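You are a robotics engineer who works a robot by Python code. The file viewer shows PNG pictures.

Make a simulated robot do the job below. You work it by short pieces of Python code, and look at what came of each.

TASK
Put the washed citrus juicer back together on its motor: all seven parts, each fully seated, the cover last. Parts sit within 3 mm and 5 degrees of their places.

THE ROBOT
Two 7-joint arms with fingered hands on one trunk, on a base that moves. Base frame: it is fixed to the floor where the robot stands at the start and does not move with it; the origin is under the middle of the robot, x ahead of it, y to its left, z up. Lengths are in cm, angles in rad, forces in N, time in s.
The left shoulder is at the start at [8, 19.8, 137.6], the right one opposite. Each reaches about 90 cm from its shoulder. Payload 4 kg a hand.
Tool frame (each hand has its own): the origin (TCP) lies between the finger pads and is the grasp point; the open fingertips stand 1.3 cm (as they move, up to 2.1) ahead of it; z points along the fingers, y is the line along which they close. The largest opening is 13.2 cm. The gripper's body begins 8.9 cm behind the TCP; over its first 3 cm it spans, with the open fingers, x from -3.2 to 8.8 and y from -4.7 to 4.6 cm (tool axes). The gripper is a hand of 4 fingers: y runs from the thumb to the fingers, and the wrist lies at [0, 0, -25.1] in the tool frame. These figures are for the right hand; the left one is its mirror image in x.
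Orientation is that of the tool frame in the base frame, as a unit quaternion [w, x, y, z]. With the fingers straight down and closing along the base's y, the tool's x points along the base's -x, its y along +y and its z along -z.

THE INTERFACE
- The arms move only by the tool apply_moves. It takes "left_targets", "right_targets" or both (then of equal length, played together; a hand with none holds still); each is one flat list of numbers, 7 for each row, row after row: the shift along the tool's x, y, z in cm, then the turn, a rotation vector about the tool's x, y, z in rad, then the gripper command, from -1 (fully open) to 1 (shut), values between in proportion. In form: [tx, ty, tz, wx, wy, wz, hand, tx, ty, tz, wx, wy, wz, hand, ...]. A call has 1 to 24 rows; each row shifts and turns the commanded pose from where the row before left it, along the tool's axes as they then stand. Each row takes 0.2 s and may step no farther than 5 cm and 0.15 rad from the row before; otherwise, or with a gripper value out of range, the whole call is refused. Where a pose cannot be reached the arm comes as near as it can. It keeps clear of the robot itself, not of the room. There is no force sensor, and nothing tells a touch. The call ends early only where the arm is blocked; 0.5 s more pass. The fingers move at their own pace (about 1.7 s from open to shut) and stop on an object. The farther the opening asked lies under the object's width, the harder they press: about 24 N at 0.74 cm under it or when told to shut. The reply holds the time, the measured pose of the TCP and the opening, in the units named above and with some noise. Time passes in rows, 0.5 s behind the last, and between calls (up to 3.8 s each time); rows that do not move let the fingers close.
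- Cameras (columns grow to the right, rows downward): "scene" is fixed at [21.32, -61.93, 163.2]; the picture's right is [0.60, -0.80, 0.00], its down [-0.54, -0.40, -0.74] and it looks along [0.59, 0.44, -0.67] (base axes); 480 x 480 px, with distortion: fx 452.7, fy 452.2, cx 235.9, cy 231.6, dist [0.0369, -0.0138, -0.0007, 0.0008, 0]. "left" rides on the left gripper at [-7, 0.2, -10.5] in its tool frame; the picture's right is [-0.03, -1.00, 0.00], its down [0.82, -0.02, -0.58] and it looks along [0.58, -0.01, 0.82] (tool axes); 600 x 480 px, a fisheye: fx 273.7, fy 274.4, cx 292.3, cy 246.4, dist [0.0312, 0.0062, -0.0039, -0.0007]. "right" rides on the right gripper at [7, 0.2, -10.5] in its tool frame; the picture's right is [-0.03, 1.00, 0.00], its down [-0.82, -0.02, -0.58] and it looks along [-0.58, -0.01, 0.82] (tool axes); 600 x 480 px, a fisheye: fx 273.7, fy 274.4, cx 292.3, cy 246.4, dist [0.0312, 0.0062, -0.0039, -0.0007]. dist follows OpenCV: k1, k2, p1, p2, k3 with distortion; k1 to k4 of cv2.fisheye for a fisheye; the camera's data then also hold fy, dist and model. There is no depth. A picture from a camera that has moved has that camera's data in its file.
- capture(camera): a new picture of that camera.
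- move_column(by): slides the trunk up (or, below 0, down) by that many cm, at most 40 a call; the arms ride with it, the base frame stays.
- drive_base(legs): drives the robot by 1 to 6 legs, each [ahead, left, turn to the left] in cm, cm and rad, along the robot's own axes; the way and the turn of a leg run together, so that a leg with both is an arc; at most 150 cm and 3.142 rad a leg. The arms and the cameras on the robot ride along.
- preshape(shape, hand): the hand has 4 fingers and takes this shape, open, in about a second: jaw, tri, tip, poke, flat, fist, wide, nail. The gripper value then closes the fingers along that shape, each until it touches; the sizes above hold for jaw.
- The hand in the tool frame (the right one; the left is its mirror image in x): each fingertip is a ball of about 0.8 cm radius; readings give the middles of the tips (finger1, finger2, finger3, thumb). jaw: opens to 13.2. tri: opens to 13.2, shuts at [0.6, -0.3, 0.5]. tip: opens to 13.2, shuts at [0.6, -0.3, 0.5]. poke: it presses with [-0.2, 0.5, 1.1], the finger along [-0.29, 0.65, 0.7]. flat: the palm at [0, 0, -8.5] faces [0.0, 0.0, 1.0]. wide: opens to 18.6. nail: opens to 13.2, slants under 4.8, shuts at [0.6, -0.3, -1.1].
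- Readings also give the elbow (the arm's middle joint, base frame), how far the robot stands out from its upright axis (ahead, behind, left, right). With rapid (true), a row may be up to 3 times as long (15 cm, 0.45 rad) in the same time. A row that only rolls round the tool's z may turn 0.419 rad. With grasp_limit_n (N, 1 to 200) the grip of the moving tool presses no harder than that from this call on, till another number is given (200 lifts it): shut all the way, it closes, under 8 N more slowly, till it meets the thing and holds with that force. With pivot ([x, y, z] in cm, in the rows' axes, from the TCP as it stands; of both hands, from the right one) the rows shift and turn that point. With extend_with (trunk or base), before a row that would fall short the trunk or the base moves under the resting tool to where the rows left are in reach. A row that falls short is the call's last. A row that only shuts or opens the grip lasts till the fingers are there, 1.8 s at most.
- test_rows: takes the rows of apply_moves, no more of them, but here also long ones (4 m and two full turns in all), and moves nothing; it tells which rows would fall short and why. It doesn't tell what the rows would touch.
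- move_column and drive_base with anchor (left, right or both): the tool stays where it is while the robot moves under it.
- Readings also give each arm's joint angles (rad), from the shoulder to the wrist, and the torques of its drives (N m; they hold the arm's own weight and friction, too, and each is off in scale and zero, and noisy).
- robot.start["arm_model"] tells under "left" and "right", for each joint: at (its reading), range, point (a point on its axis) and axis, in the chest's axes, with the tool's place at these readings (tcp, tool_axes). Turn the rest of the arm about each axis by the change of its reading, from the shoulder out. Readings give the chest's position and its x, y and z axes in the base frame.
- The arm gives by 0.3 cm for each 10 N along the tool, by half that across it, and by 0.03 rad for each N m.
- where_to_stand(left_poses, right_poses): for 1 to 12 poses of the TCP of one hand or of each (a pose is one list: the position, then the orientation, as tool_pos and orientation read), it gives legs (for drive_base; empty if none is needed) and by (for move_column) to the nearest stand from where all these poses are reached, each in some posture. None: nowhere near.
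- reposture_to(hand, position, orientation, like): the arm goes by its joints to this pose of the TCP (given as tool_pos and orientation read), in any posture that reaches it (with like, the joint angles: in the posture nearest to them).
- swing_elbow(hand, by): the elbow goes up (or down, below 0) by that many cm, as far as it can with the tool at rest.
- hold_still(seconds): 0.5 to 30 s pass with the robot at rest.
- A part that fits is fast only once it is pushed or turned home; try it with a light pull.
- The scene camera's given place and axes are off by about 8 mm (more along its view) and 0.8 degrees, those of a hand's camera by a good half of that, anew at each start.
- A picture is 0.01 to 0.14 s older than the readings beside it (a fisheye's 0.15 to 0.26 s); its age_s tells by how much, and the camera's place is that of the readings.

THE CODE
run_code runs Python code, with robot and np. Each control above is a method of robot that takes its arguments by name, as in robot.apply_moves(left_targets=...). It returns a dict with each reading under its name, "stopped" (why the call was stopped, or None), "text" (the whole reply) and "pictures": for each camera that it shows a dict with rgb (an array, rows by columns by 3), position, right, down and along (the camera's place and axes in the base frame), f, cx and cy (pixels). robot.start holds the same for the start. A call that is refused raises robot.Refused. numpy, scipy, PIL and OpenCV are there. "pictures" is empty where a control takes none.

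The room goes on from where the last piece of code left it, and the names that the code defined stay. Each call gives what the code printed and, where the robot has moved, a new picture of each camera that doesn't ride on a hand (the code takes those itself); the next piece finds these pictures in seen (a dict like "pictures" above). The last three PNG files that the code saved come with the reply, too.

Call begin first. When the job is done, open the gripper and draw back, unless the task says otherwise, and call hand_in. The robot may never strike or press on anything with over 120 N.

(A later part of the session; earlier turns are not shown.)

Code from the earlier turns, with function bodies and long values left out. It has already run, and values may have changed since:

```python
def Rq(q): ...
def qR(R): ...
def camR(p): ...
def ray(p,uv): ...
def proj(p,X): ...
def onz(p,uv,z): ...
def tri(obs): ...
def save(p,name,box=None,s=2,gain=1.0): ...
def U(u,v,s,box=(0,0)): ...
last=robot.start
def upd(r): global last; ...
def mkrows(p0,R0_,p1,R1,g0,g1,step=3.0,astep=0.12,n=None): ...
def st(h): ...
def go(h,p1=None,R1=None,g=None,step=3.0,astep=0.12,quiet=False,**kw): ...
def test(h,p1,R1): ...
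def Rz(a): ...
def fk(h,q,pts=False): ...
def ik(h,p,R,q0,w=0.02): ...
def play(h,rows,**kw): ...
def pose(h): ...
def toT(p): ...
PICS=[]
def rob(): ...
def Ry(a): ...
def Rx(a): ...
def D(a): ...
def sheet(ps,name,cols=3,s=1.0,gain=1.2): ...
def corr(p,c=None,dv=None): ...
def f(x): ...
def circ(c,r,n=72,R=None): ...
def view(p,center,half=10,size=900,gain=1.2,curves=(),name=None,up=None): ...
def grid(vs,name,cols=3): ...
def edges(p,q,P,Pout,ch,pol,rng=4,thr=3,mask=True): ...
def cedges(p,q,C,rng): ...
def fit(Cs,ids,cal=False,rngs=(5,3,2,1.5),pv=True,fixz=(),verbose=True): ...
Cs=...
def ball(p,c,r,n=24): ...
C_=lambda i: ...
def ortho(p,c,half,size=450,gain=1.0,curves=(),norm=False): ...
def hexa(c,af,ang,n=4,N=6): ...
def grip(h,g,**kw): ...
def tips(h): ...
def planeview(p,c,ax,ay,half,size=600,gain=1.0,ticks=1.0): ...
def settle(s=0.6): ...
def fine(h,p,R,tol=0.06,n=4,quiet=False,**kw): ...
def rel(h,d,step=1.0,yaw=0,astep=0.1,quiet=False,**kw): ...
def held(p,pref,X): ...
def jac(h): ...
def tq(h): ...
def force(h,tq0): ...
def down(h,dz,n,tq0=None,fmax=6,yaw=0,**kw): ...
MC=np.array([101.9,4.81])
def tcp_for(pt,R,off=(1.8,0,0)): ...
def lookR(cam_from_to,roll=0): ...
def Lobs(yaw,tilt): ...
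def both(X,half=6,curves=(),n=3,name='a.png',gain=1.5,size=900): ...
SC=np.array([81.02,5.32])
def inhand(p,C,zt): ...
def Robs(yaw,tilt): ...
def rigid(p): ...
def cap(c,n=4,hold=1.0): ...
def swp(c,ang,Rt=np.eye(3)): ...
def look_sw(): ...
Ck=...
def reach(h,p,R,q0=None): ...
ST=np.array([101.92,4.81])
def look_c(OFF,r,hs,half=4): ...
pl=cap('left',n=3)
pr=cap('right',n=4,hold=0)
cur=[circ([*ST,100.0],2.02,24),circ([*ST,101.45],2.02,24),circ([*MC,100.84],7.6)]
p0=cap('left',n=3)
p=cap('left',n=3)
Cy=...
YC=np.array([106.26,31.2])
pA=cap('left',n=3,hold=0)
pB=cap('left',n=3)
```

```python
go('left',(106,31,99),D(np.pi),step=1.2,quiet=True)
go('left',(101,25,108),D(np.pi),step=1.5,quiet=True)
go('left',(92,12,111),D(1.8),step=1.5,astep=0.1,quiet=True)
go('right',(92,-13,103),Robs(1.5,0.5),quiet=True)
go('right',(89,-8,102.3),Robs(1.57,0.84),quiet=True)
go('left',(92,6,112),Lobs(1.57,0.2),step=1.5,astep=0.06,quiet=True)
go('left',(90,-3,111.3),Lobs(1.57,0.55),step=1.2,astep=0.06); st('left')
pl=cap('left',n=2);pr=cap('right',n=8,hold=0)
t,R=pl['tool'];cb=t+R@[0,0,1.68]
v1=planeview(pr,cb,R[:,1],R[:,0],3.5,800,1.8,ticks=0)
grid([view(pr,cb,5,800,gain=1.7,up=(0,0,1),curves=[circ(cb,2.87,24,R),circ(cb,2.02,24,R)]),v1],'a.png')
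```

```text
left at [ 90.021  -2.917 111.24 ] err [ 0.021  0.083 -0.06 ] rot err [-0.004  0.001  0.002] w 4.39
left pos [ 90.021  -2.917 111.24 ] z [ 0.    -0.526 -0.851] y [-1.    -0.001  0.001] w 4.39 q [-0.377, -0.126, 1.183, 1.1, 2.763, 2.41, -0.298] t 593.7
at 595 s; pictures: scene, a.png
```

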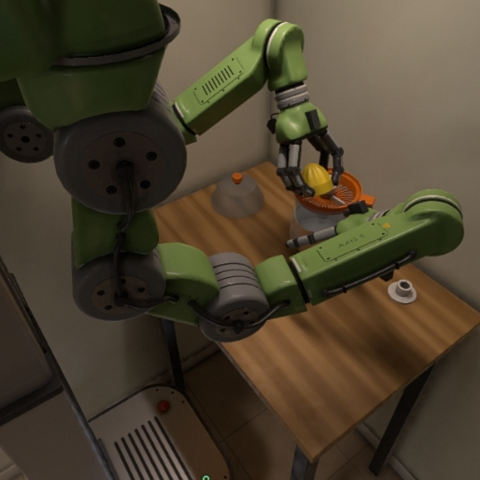

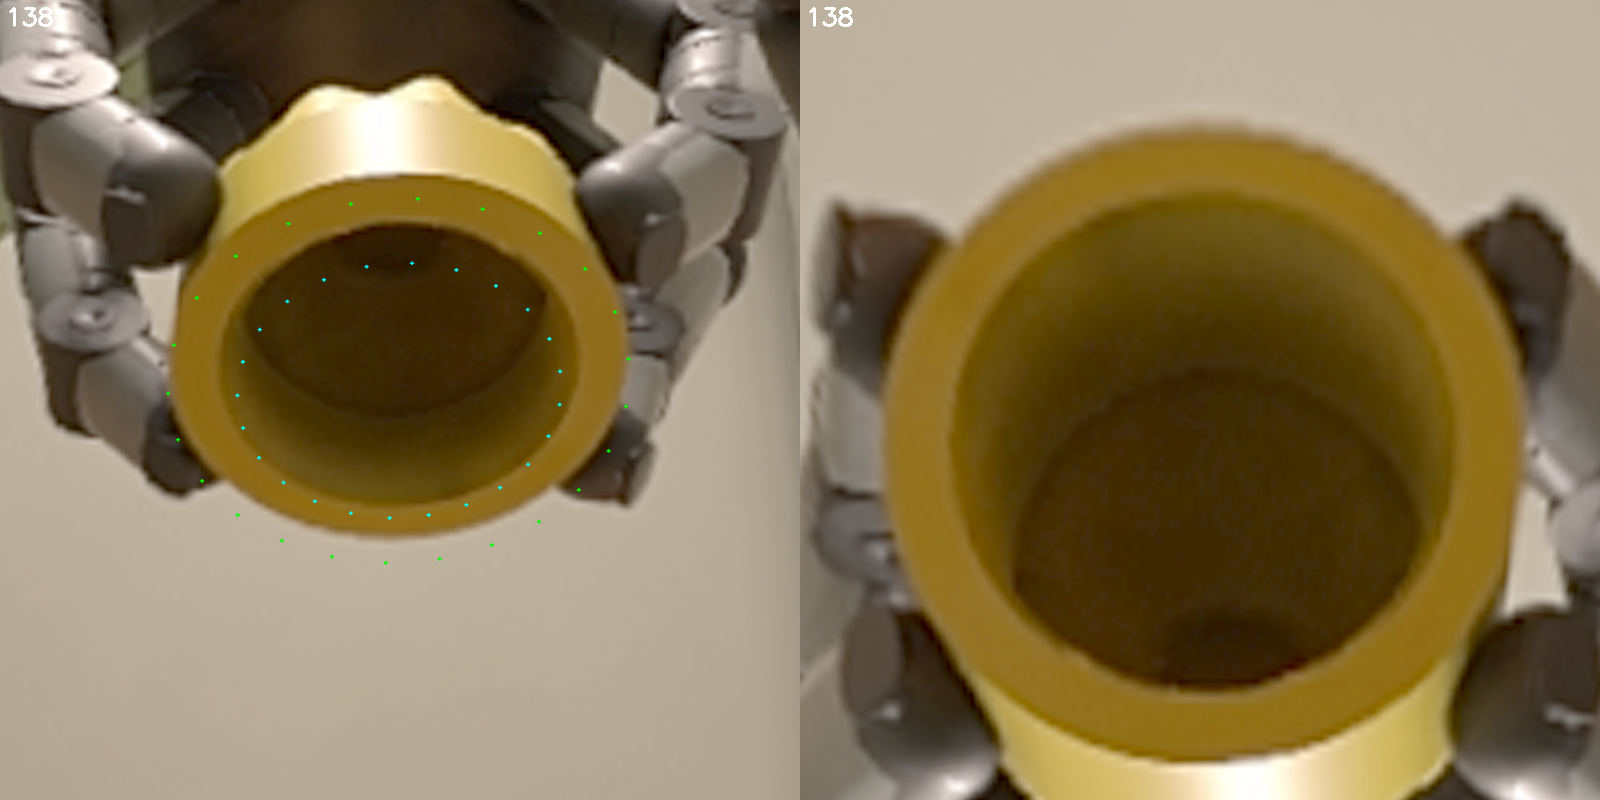

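```python
go('left',(92,6,111),Lobs(1.57,0.0),step=1.5,astep=0.06,quiet=True)
go('right',(92,-13,103),Robs(1.5,0.55),quiet=True)
go('right',(99.5,-13,102),Robs(1.45,0.5)); st('right')
go('left',(97,6,109),D(np.pi),step=1.5,astep=0.1,quiet=True)
ST=np.array([101.88,4.83])
go('left',(*ST,108),D(np.pi),step=1.2,quiet=True)
fine('left',(*ST,106.4),D(np.pi),tol=0.08,n=3,step=0.6)
def look_c(OFF,r,hs,half=5):
    pl=cap('left',n=3,hold=0.5);pr=cap('right',n=3,hold=0)
    t,R=pl['tool'];c=t+R@np.array(OFF);print('bottom',c)
    cur=[circ(c,r,24,R),circ(c-R[:,2]*hs,r,24,R),circ([*ST,100.1],2.02,24),circ([*MC,100.84],7.6)]
    grid([view(pl,c,8,900,gain=1.6,up=(0,0,1),curves=cur),view(pr,[*ST,c[2]],half,900,gain=1.5,up=(0,0,1),curves=cur)],'a.png',2)
    return pl,pr
pl,pr=look_c((0.03,-0.03,1.68),2.87,1.93)
```

```text
right at [ 99.614 -13.065 101.72 ] err [ 0.114 -0.065 -0.28 ] rot err [ 0.003  0.01  -0.001] w 13.11
right pos [ 99.614 -13.065 101.72 ] z [ 0.049  0.478 -0.877] y [-0.993  0.121  0.011] w 13.11 q [0.23, 0.178, 0.716, 1.016, 2.695, 2.494, -0.904] t 599.4
left fine [101.92    4.779 106.15 ] err [ 0.04  -0.051 -0.25 ] rot [ 0.005 -0.005 -0.001] w 4.26 it 2
bottom [101.959   4.818 104.47 ]
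at 610 s; pictures: scene, a.png
```

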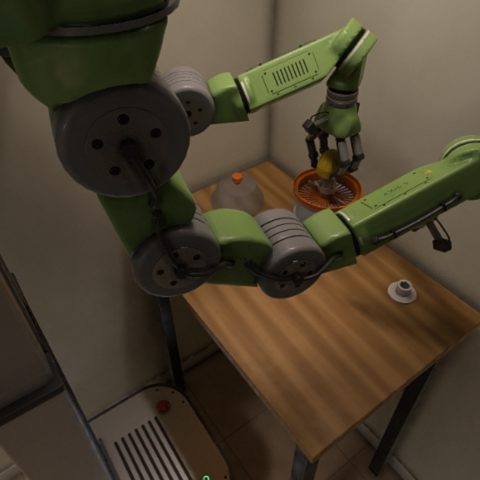

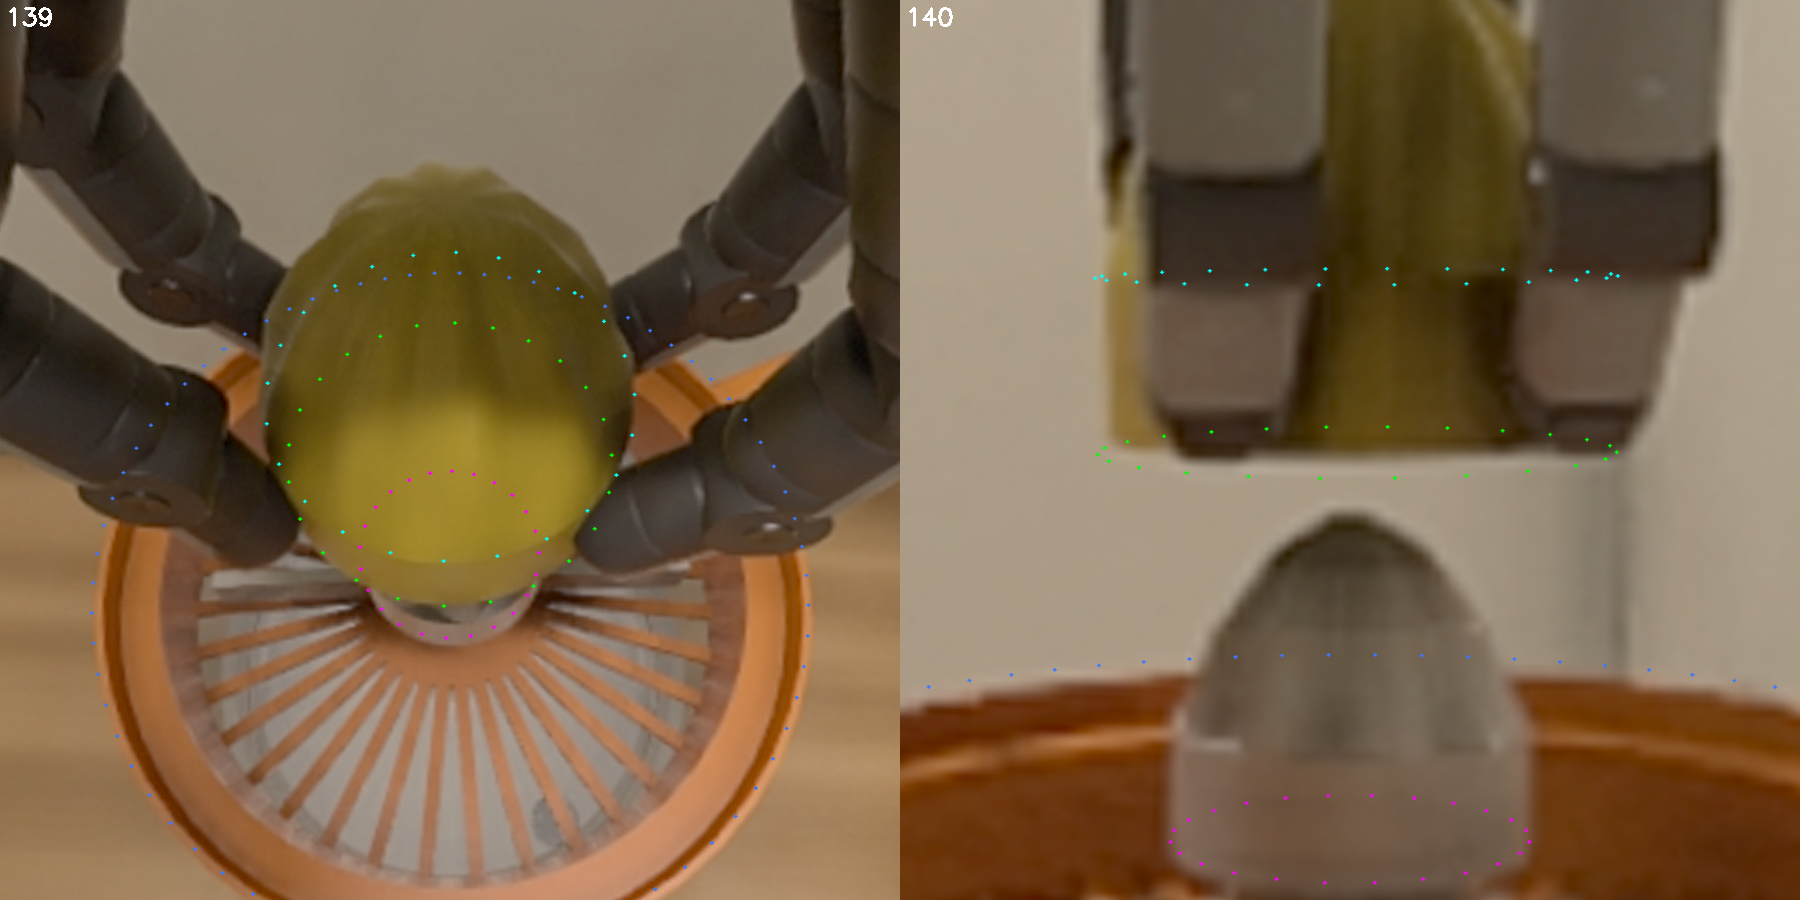

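```python
rel('left',[-0.2,-0.07,-0.4],quiet=True);settle()
rel('left',[0,0,-1.4],step=0.35);settle();tq0=tq('left')
down('left',0.25,14,tq0,fmax=4)
pl,pr=look_c((0.03,-0.03,1.68),2.87,1.93)
```

```text
left rel [101.751   4.652 104.41 ] moved [-0.05  -0.205 -1.53 ] z [ 0.005  0.005 -1.   ] w 4.27
[101.743   4.744 104.27 ] F [-0.2  0.1  0.2] w 4.32 tilt [0.005 0.005]
[101.79    4.696 104.05 ] F [0. 0. 0.] w 4.32 tilt [0.003 0.007]
[101.666   4.656 103.56 ] F [-0.5  0.2  0.3] w 4.32 tilt [0.005 0.005]
[101.748   4.63  103.46 ] F [-0.3  0.2  0.2] w 4.32 tilt [0.005 0.005]
[101.751   4.62  103.23 ] F [-0.2  0.2  0.2] w 4.32 tilt [0.005 0.005]
[101.716   4.662 102.96 ] F [-0.  -0.1 -0.1] w 4.32 tilt [0.005 0.005]
[101.793   4.749 102.7  ] F [0.1 0.1 0.1] w 4.32 tilt [0.005 0.005]
[101.703   4.637 102.4  ] F [-0.3  0.3  0.3] w 4.32 tilt [0.005 0.005]
[101.732   4.614 102.23 ] F [-0.6  0.4  0.5] w 4.26 tilt [0.005 0.005]
[101.736   4.731 102.02 ] F [-0.4  0.3  0.4] w 4.26 tilt [0.005 0.005]
[101.718   4.82  101.64 ] F [-1.3  0.7  1. ] w 4.26 tilt [0.005 0.005]
[101.748   4.661 101.5  ] F [ 0.1 -0.1  1.2] w 4.31 tilt [0.005 0.005]
[101.745   4.639 101.47 ] F [-0.6  0.2  5.5] w 4.31 tilt [0.005 0.007]
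bottom [101.783   4.681  99.79 ]
at 630 s; pictures: scene, a.png
```

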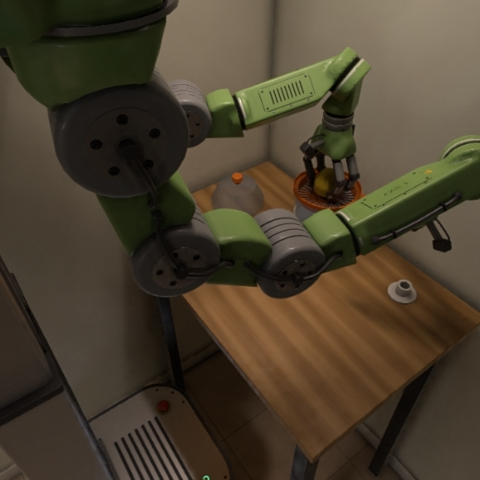

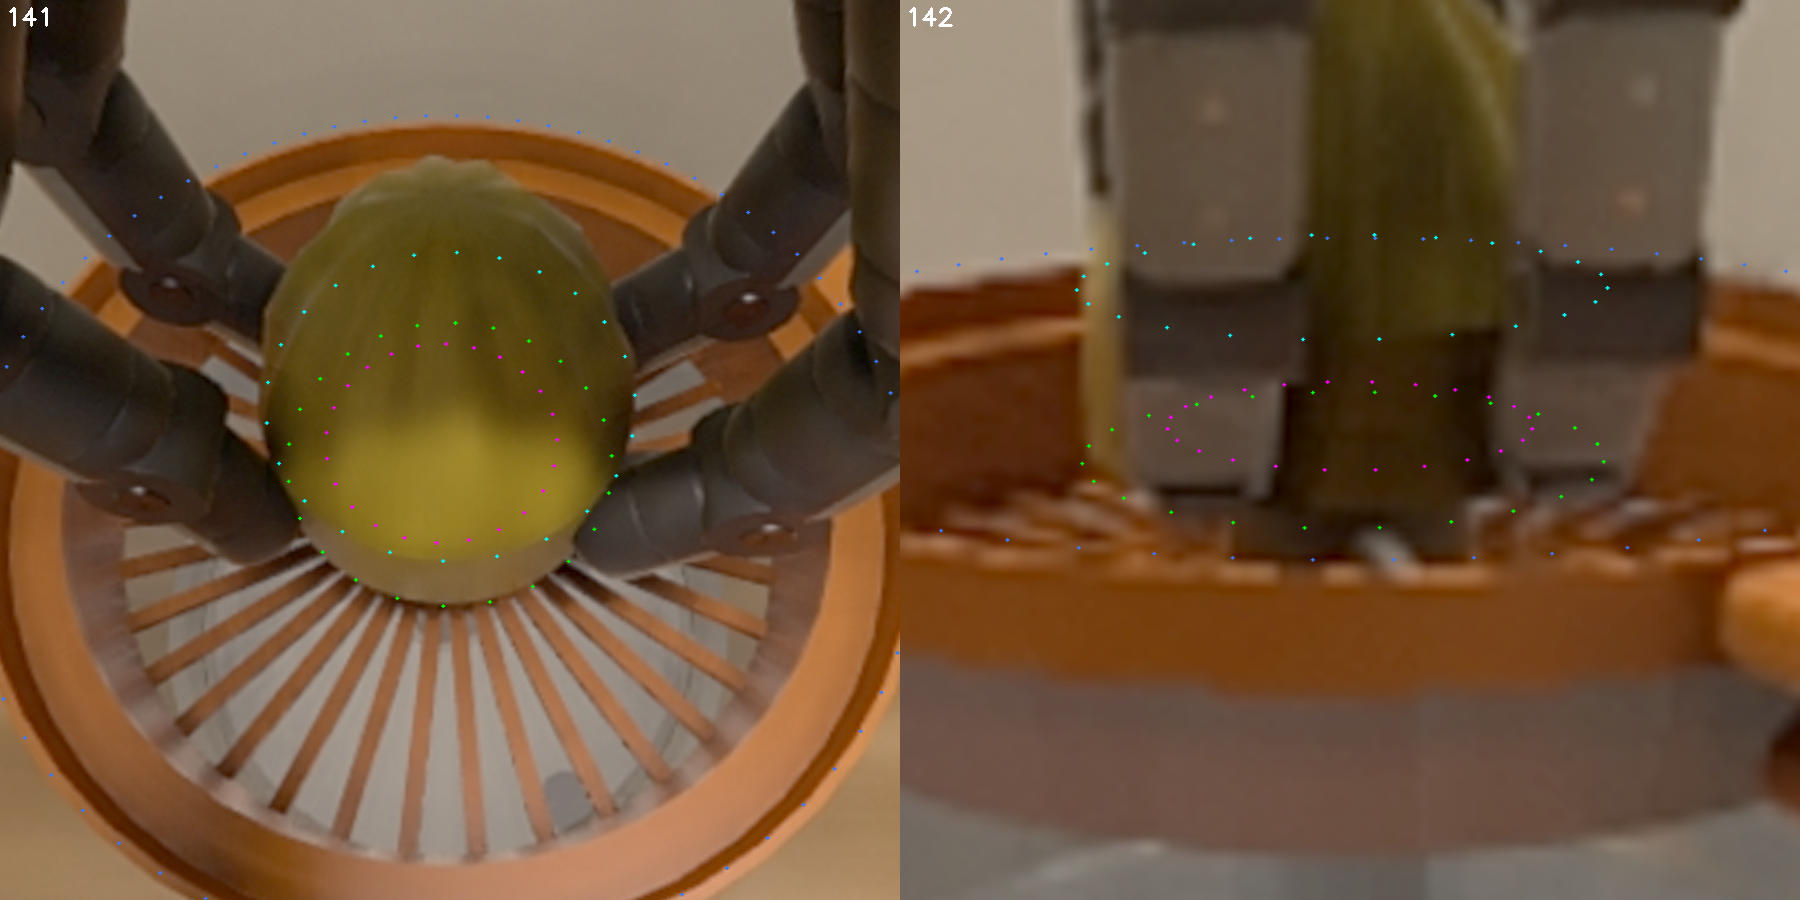

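```python
rel('left',[0,0,0.15],quiet=True)
grip('left',0.15);grip('left',0.0);print(last['left_gripper_width'])
rel('left',[0,0,8],step=0.8)
pl=cap('left',n=3);pr=cap('right',n=4,hold=0)
go('right',(92,-6,104),Robs(0.8,0.45),quiet=True); pr2=cap('right',n=4)
cur=[circ([*ST,100.0],2.87,24),circ([*ST,101.93],2.87,24),circ([*MC,100.84],7.6),np.array([[*ST,z] for z in np.arange(103,107.1,0.5)])]
grid([view(q,[*ST,102],5.5,600,gain=1.4,up=(0,0,1),curves=cur) for q in (pl,pr,pr2)],'a.png',3)
```

```text
6.47
left rel [101.667   4.782 109.29 ] moved [-0.072  0.029  7.83 ] z [ 0.005  0.005 -1.   ] w 6.49
at 639 s; pictures: scene, a.png
```

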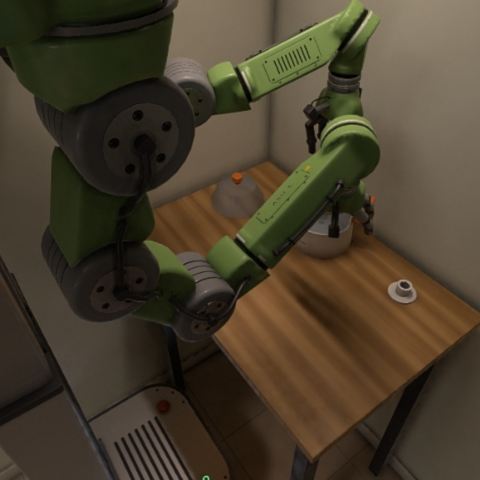

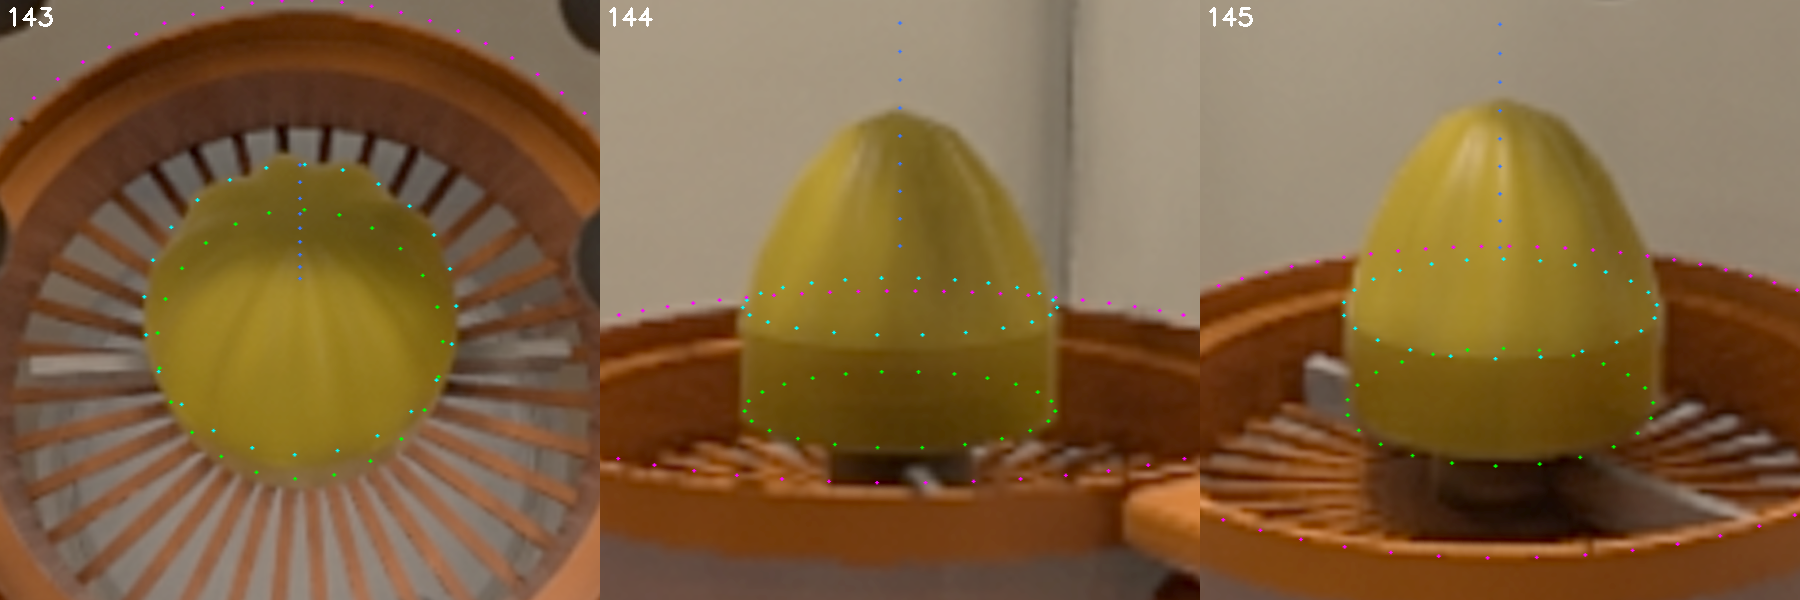

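```python
go('right',(99.5,-14,103),Robs(1.45,0.45),quiet=True)
KC=np.array([93.53,28.35])
Cv={'base':dict(x=np.array([*KC,84.9,7.25]),ch='RB',pol=-1,thr=4,side=-1,smin=0.15,maxr=3),
'top':dict(x=np.array([*KC,90.9,4.95]),ch='L',pol=1,thr=2,side=-1,smin=0.0,maxr=3),
'knob':Cs['knob']}
fit(Cv,[1,41,43,44,46,47,48,49,70,33],rngs=(3,2))
grip('left',0.25)
go('left',(99,18,110),D(np.pi),quiet=True)
OFFK=np.array([-1.8,0,0])
go('left',tcp_for([*KC,101],D(np.pi),OFFK),D(np.pi),quiet=True)
fine('left',tcp_for([*KC,96],D(np.pi),OFFK),D(np.pi),tol=0.12,n=2,step=1)
go('left',tcp_for([*KC,93.2],D(np.pi),OFFK),D(np.pi),step=0.7,quiet=True)
fine('left',tcp_for([*KC,93.15],D(np.pi),OFFK),D(np.pi),tol=0.08,n=3)
p=cap('left',n=3);t,R=p['tool']
grid([view(p,[*KC,92],5,900,gain=1.5,curves=[circ([*KC,93.46],1.33,24)]+[ball(p,t+R@x,0.8) for x in tips('left')]),
 view(PICS[93],[*SC,87.5],9,900,gain=1.2,curves=[circ([*SC,87.94],7.4),circ([*SC,87.25],7.3)])],'a.png')
```

```text
base [93.547 28.363 85.092  7.234] n 105 mad 0.15
top [93.542 28.376 90.736  4.975] n 245 mad 0.13
knob [93.538 28.366 93.42   1.341] n 108 mad 0.10
left fine [95.426 28.363 96.   ] err [0.096 0.013 0.   ] rot [-0.001  0.004  0.001] w 4.95 it 1
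left fine [95.48 28.39 93.17] err [0.15 0.04 0.02] rot [ 0.001 -0.004 -0.001] w 4.95 it 2
at 656 s; pictures: scene, a.png
```

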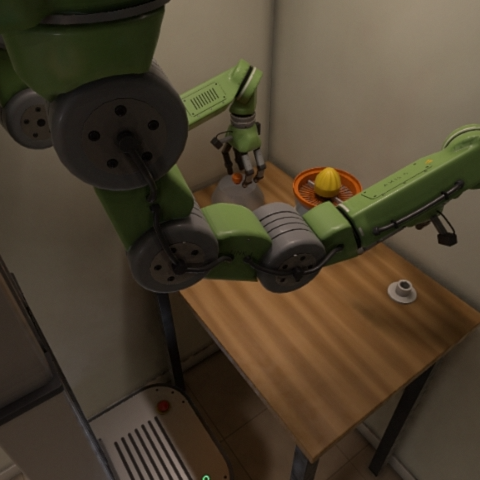

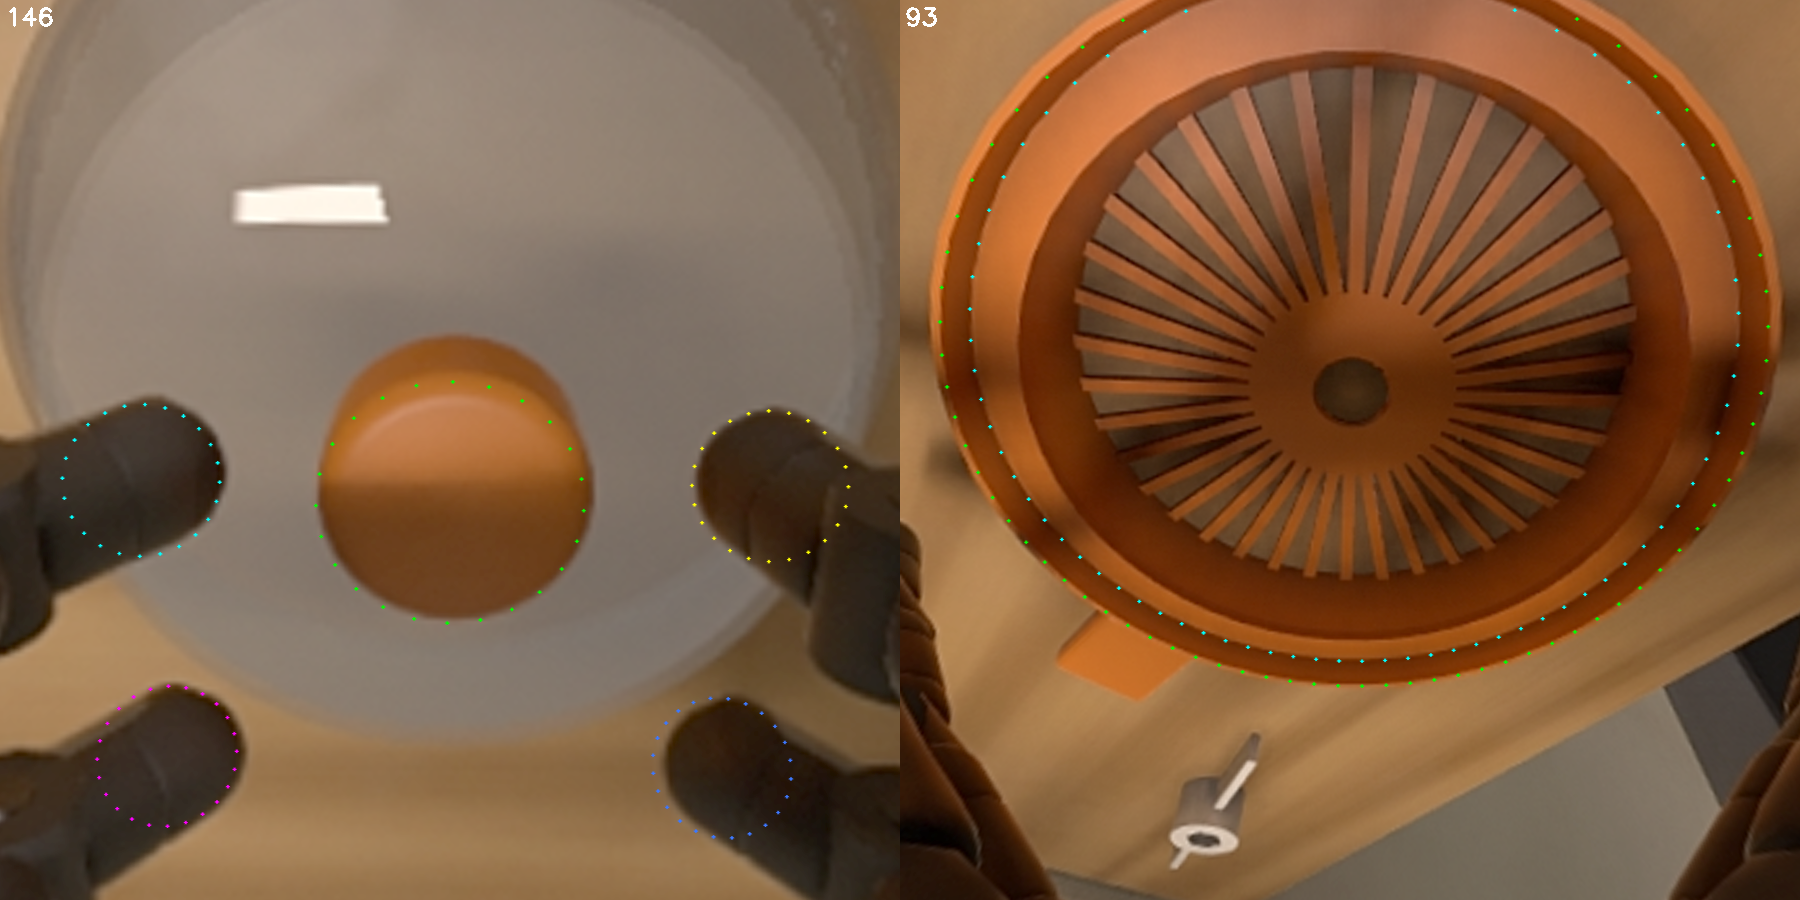

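```python
rel('left',[-0.18,0,0],quiet=True);settle();st('left')
grip('left',0.4); grip('left',1,grasp_limit_n=5); settle(2); print(last['left_gripper_width'],tips('left'))
grip('left',1,grasp_limit_n=14); settle(1); print(last['left_gripper_width'],tips('left')); st('left')
pA=cap('left',n=3,hold=0)
rel('left',[0,0,2],step=0.4)
pB=cap('left',n=3);print(last['left_gripper_width'],tips('left'))
grid([view(q,held(q,pA,[*KC,90]),9,900,gain=1.5,curves=[held(q,pA,circ([*KC,93.44],1.33,24)),held(q,pA,circ([*KC,90.74],4.97)),held(q,pA,circ([*KC,85.0],7.18))]) for q in (pA,pB)],'a.png')
```

```text
left pos [95.291 28.424 93.19 ] z [ 0.004  0.001 -1.   ] y [-0.001 -1.    -0.001] w 4.95 q [0.063, -0.086, 0.892, 0.913, 2.409, 2.126, 0.777] t 657.0
1.53 [[-1.77  1.94  0.44]
 [ 1.82  0.64  0.49]
 [ 1.88 -0.6   0.53]
 [-1.9  -1.88  0.51]]
1.49 [[-1.77  1.84  0.46]
 [ 1.82  0.54  0.44]
 [ 1.84 -0.51  0.41]
 [-1.85 -1.8   0.51]]
left pos [95.291 28.424 93.17 ] z [ 0.004  0.003 -1.   ] y [-0.001 -1.    -0.003] w 1.49 q [0.063, -0.086, 0.892, 0.913, 2.409, 2.124, 0.777] t 662.8
left rel [95.117 28.442 95.23 ] moved [-0.174  0.018  2.06 ] z [ 0.004  0.003 -1.   ] w 1.49
1.49 [[-1.77  1.84  0.46]
 [ 1.82  0.54  0.44]
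 [ 1.84 -0.51  0.41]
 [-1.85 -1.8   0.51]]
at 665 s; pictures: scene, a.png
```

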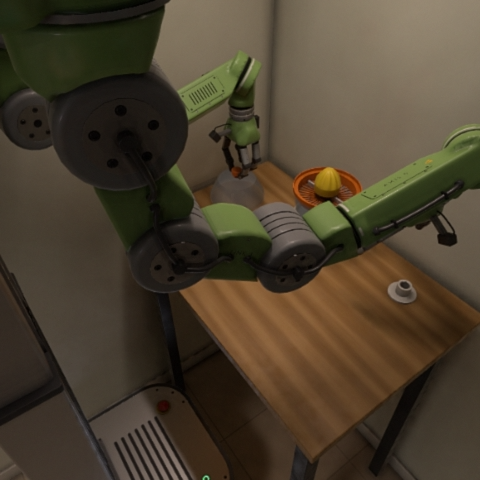

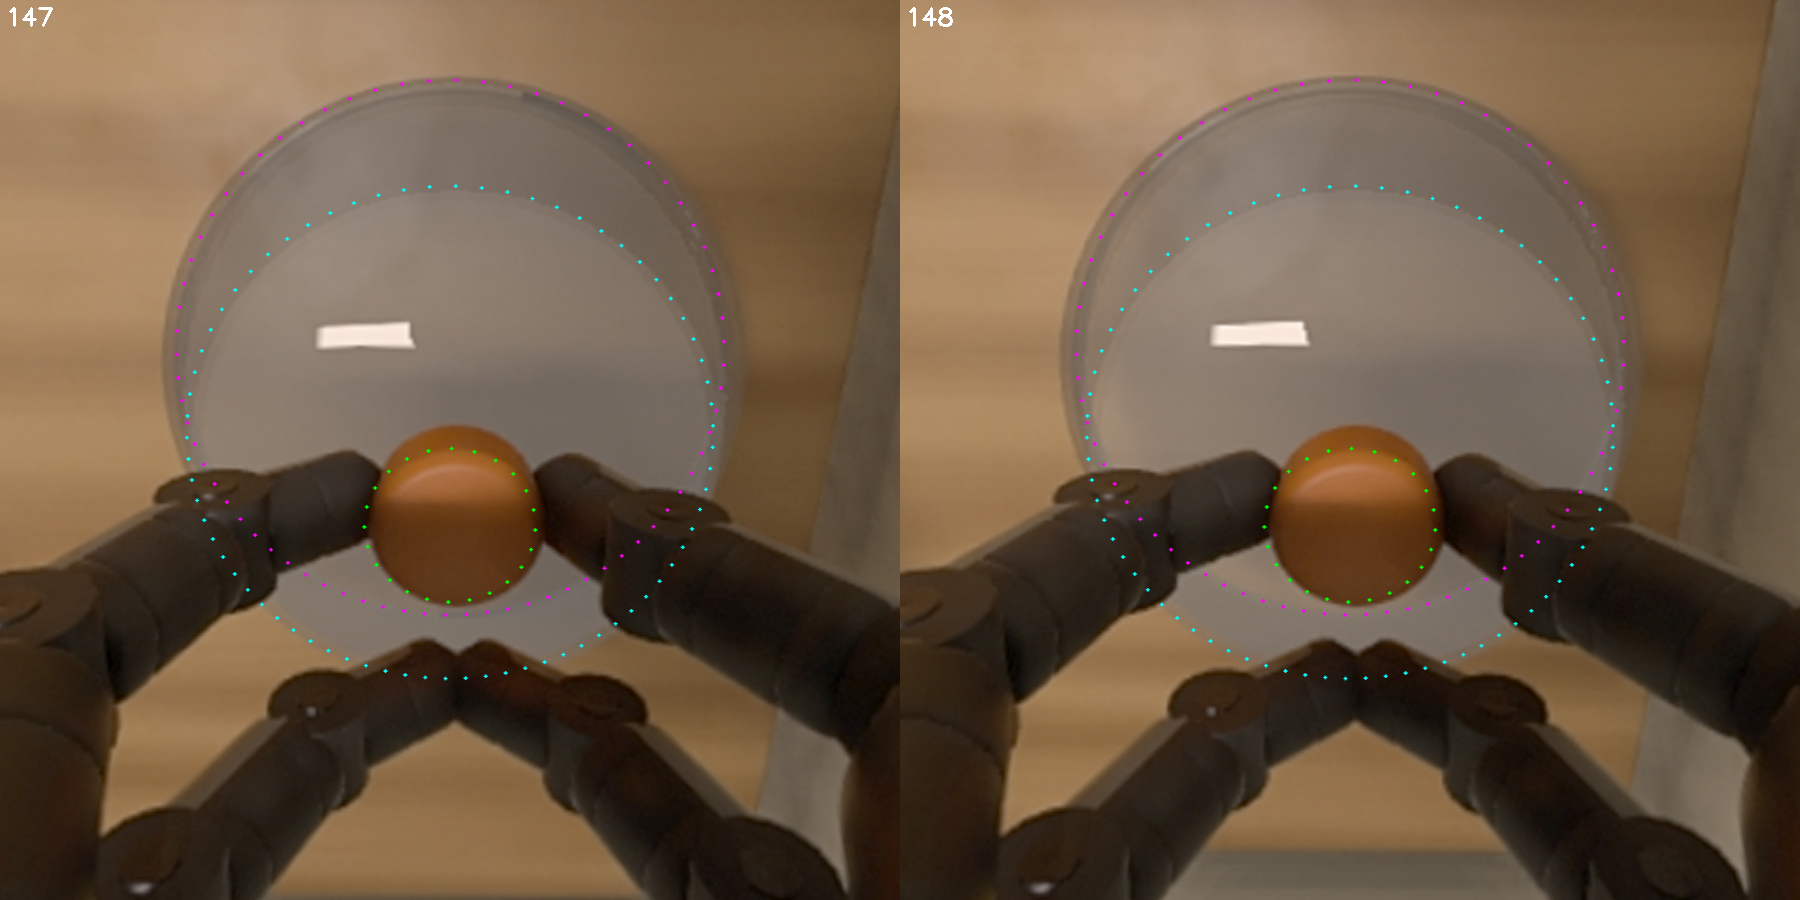

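```python
go('left',(96,28,104),D(np.pi),step=1.2,quiet=True)
go('left',(100,25,115.3),D(np.pi),step=1.2)
OFFK=np.array([-1.74,0.02,0]); CT=np.array([101.85,4.81])
go('left',tcp_for([*CT,115.3],D(np.pi),OFFK),D(np.pi),step=1.2)
fine('left',tcp_for([*CT,112],D(np.pi),OFFK),D(np.pi),tol=0.12,n=2,step=0.8)
def look_v():
    pl=cap('left',n=3,hold=0.5);pr=cap('right',n=4,hold=0)
    cur=[held(pl,pA,circ([*KC,93.44],1.33,24)),held(pl,pA,circ([*KC,90.74],4.97)),held(pl,pA,circ([*KC,84.87],7.15)),circ([*CT,100.84],7.6)]
    print('base centre',held(pl,pA,[*KC,84.87]))
    grid([view(pl,[*CT,103],10,900,gain=1.4,up=(0,0,1),curves=cur),view(pr,[*CT,104],10,900,gain=1.4,up=(0,0,1),curves=cur)],'a.png',2)
    return pl,pr
pl,pr=look_v()
```

```text
left at [100.116  24.867 115.27 ] err [ 0.116 -0.133 -0.03 ] rot err [-0.003  0.006 -0.001] w 1.49
left at [103.547   4.881 115.2  ] err [-0.043  0.051 -0.1  ] rot err [ 0.002 -0.01  -0.001] w 1.5
left fine [103.676   4.806 112.1  ] err [ 0.086 -0.024  0.1  ] rot [ 0.003 -0.006 -0.001] w 1.5 it 1
base centre [101.921   4.731 103.797]
at 678 s; pictures: scene, a.png
```

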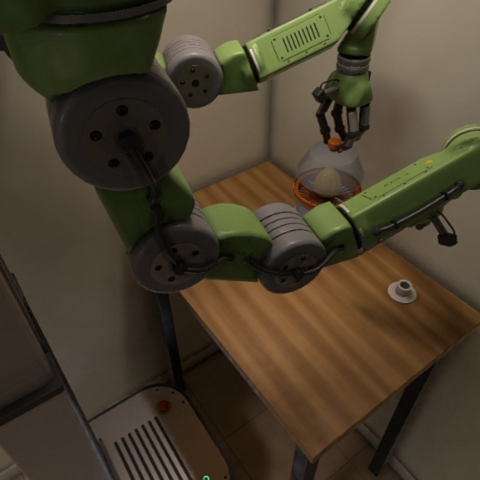

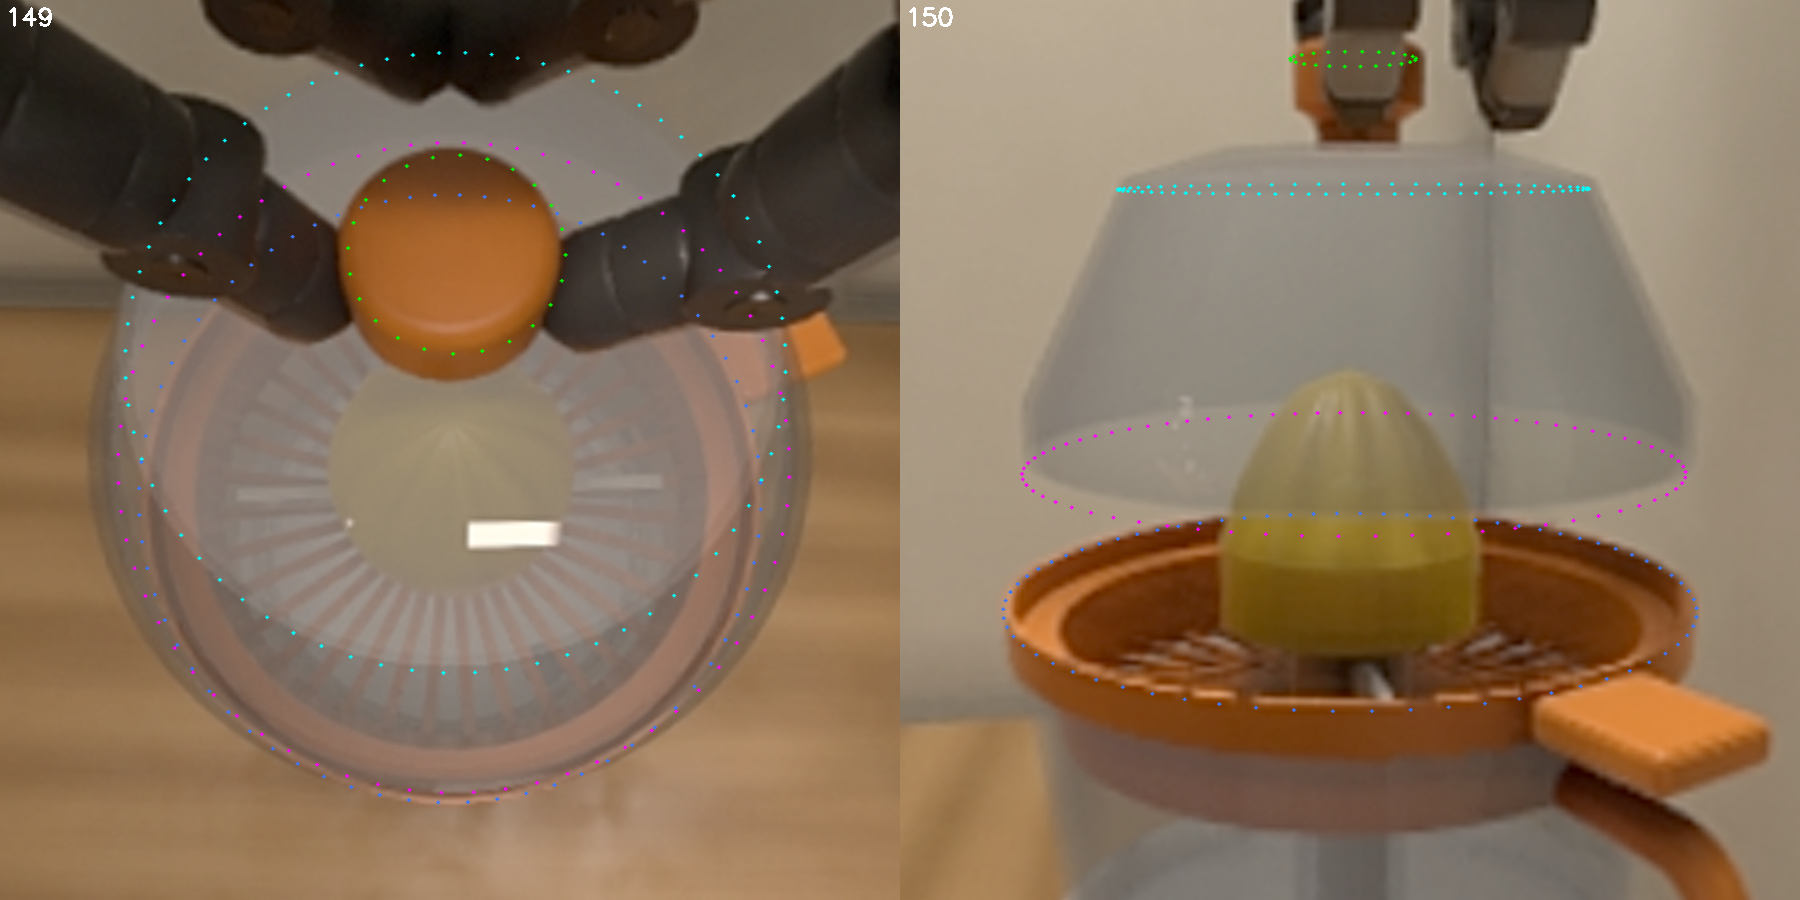

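```python
rel('left',[-0.15,0.03,-2.5],step=0.4)
pl,pr=look_v()
t,R=pl['tool']
grid([view(pr,[*CT,101.3]+np.array([s_*7.3,0,0]),1.8,450,gain=1.3,up=(0,0,1)) for s_ in (-1,1)]+[view(pl,[*CT,101.0]+np.array([-2.5,s_*6.9,0]),2.5,450,gain=1.3,up=(0,0,1)) for s_ in (1,-1)],'b.png',4)
```

```text
left rel [103.555   4.789 109.59 ] moved [-0.111 -0.015 -2.51 ] z [ 0.006  0.003 -1.   ] w 1.5
base centre [101.811   4.717 101.307]
at 680 s; pictures: scene, a.png, b.png
```

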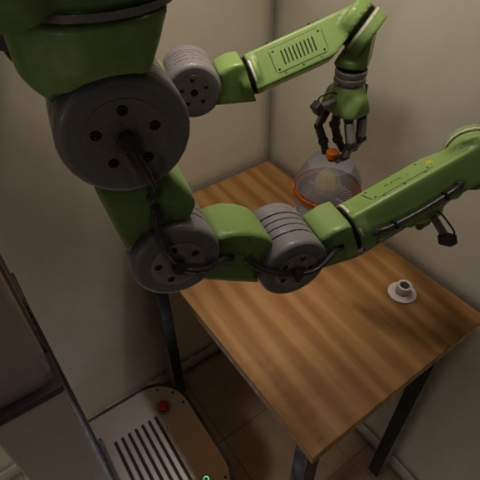

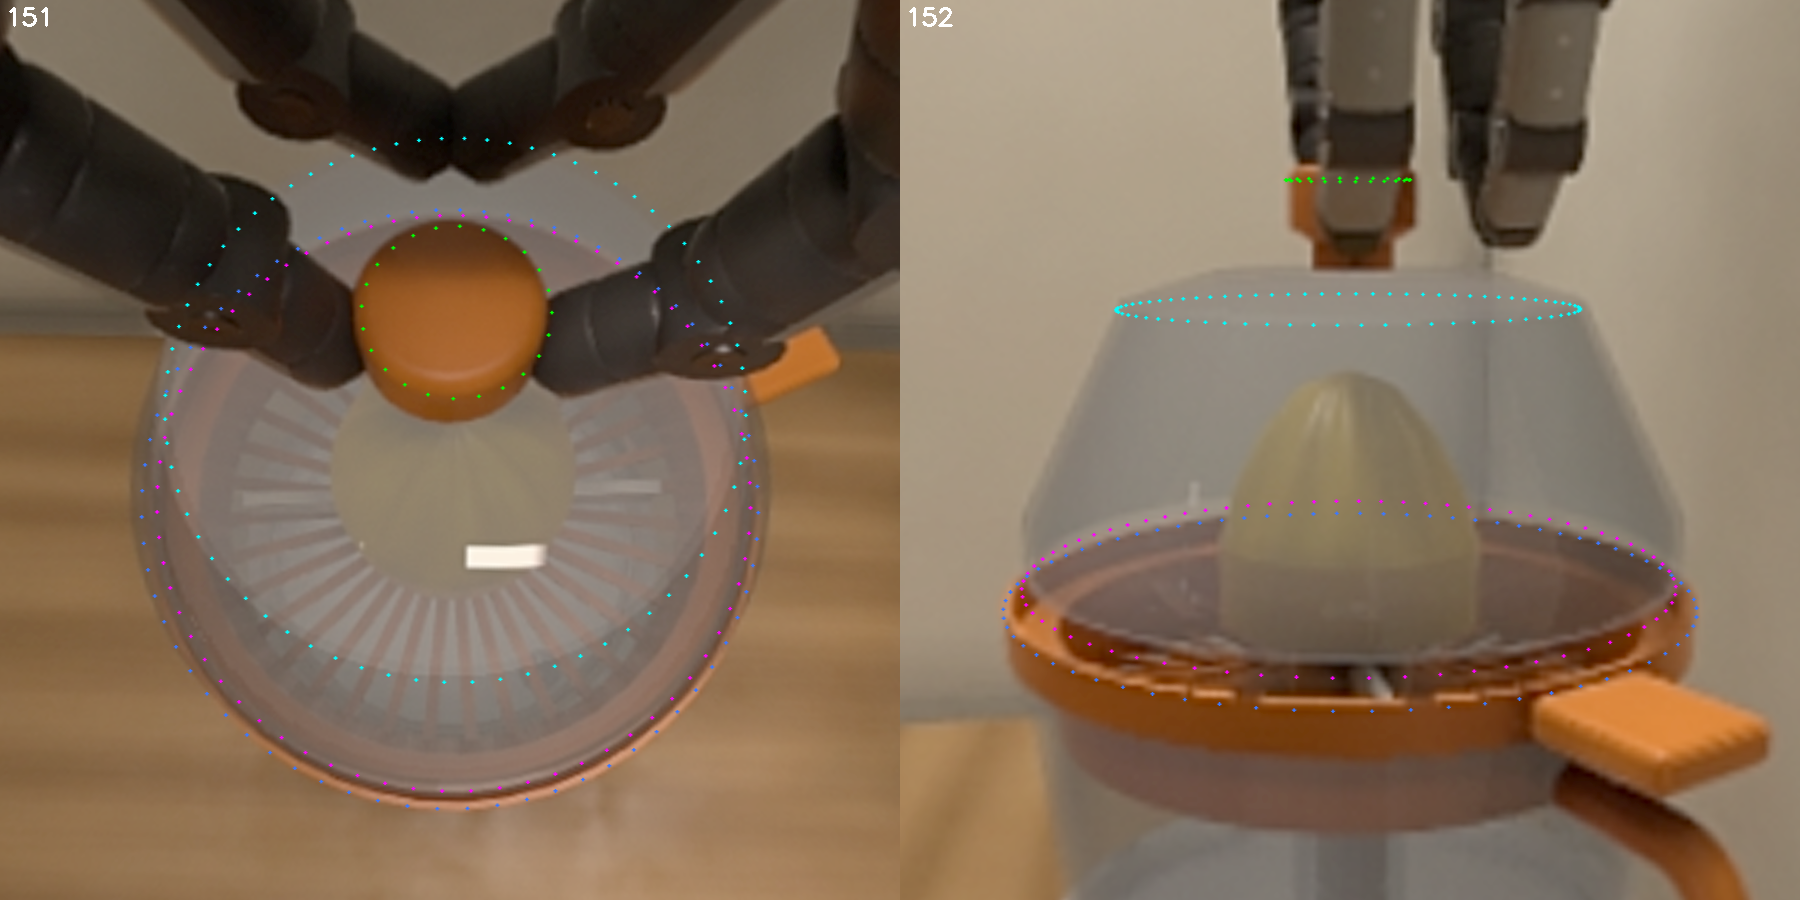

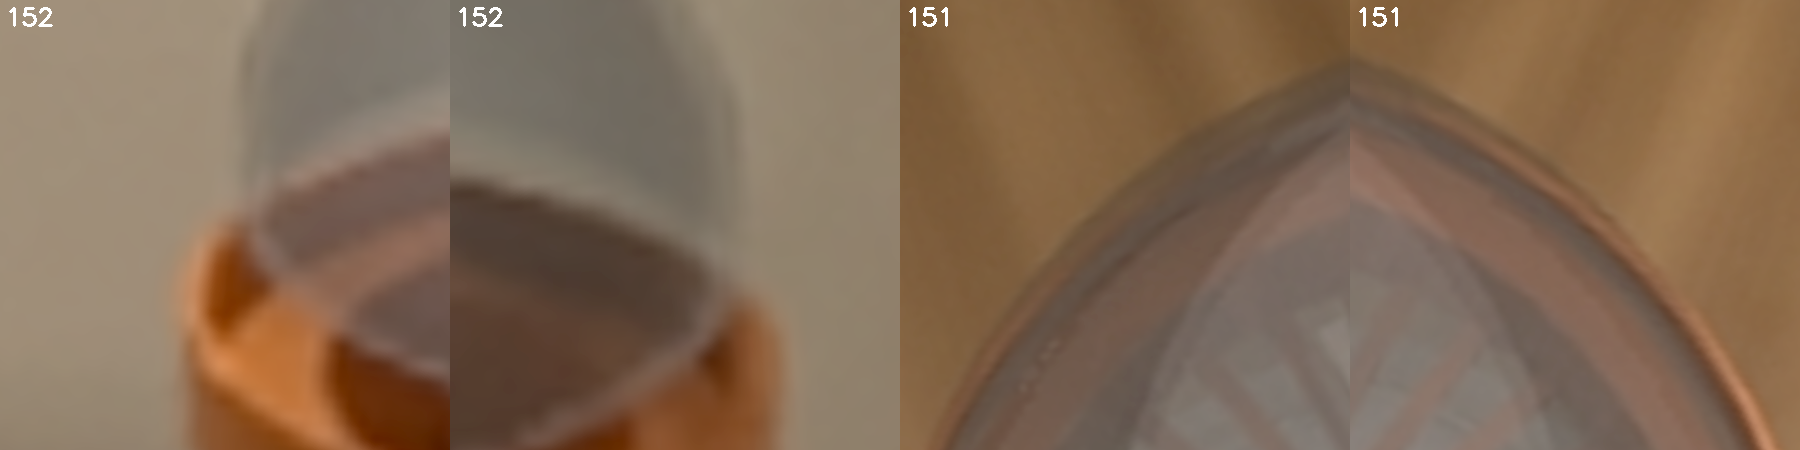

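```python
rel('left',[-0.07,-0.07,-0.2],quiet=True);settle();tq0=tq('left')
down('left',0.18,10,tq0,fmax=4.5)
pl,pr=look_v()
```

```text
[103.449   4.66  109.28 ] F [ 0. -0. -0.] w 1.5 tilt [0.006 0.003]
[103.409   4.752 109.11 ] F [-0.2  0.1 -0. ] w 1.5 tilt [0.006 0.003]
[103.391   4.81  108.94 ] F [-0.   0.  -0.1] w 1.5 tilt [0.006 0.003]
[103.481   4.66  108.78 ] F [-0.4  0.4  0.3] w 1.5 tilt [0.006 0.003]
[103.435   4.803 108.52 ] F [-0.   0.1 -0.1] w 1.5 tilt [0.006 0.003]
[103.419   4.724 108.31 ] F [ 0.2 -0.  -0.1] w 1.5 tilt [0.006 0.003]
[103.372   4.772 108.3  ] F [0.1 0.2 3. ] w 1.51 tilt [0.006 0.003]
[103.362   4.769 108.28 ] F [ 1.  -0.6  4.7] w 1.54 tilt [0.004 0.001]
base centre [101.616   4.672  99.97 ]
at 690 s; pictures: scene, a.png
```

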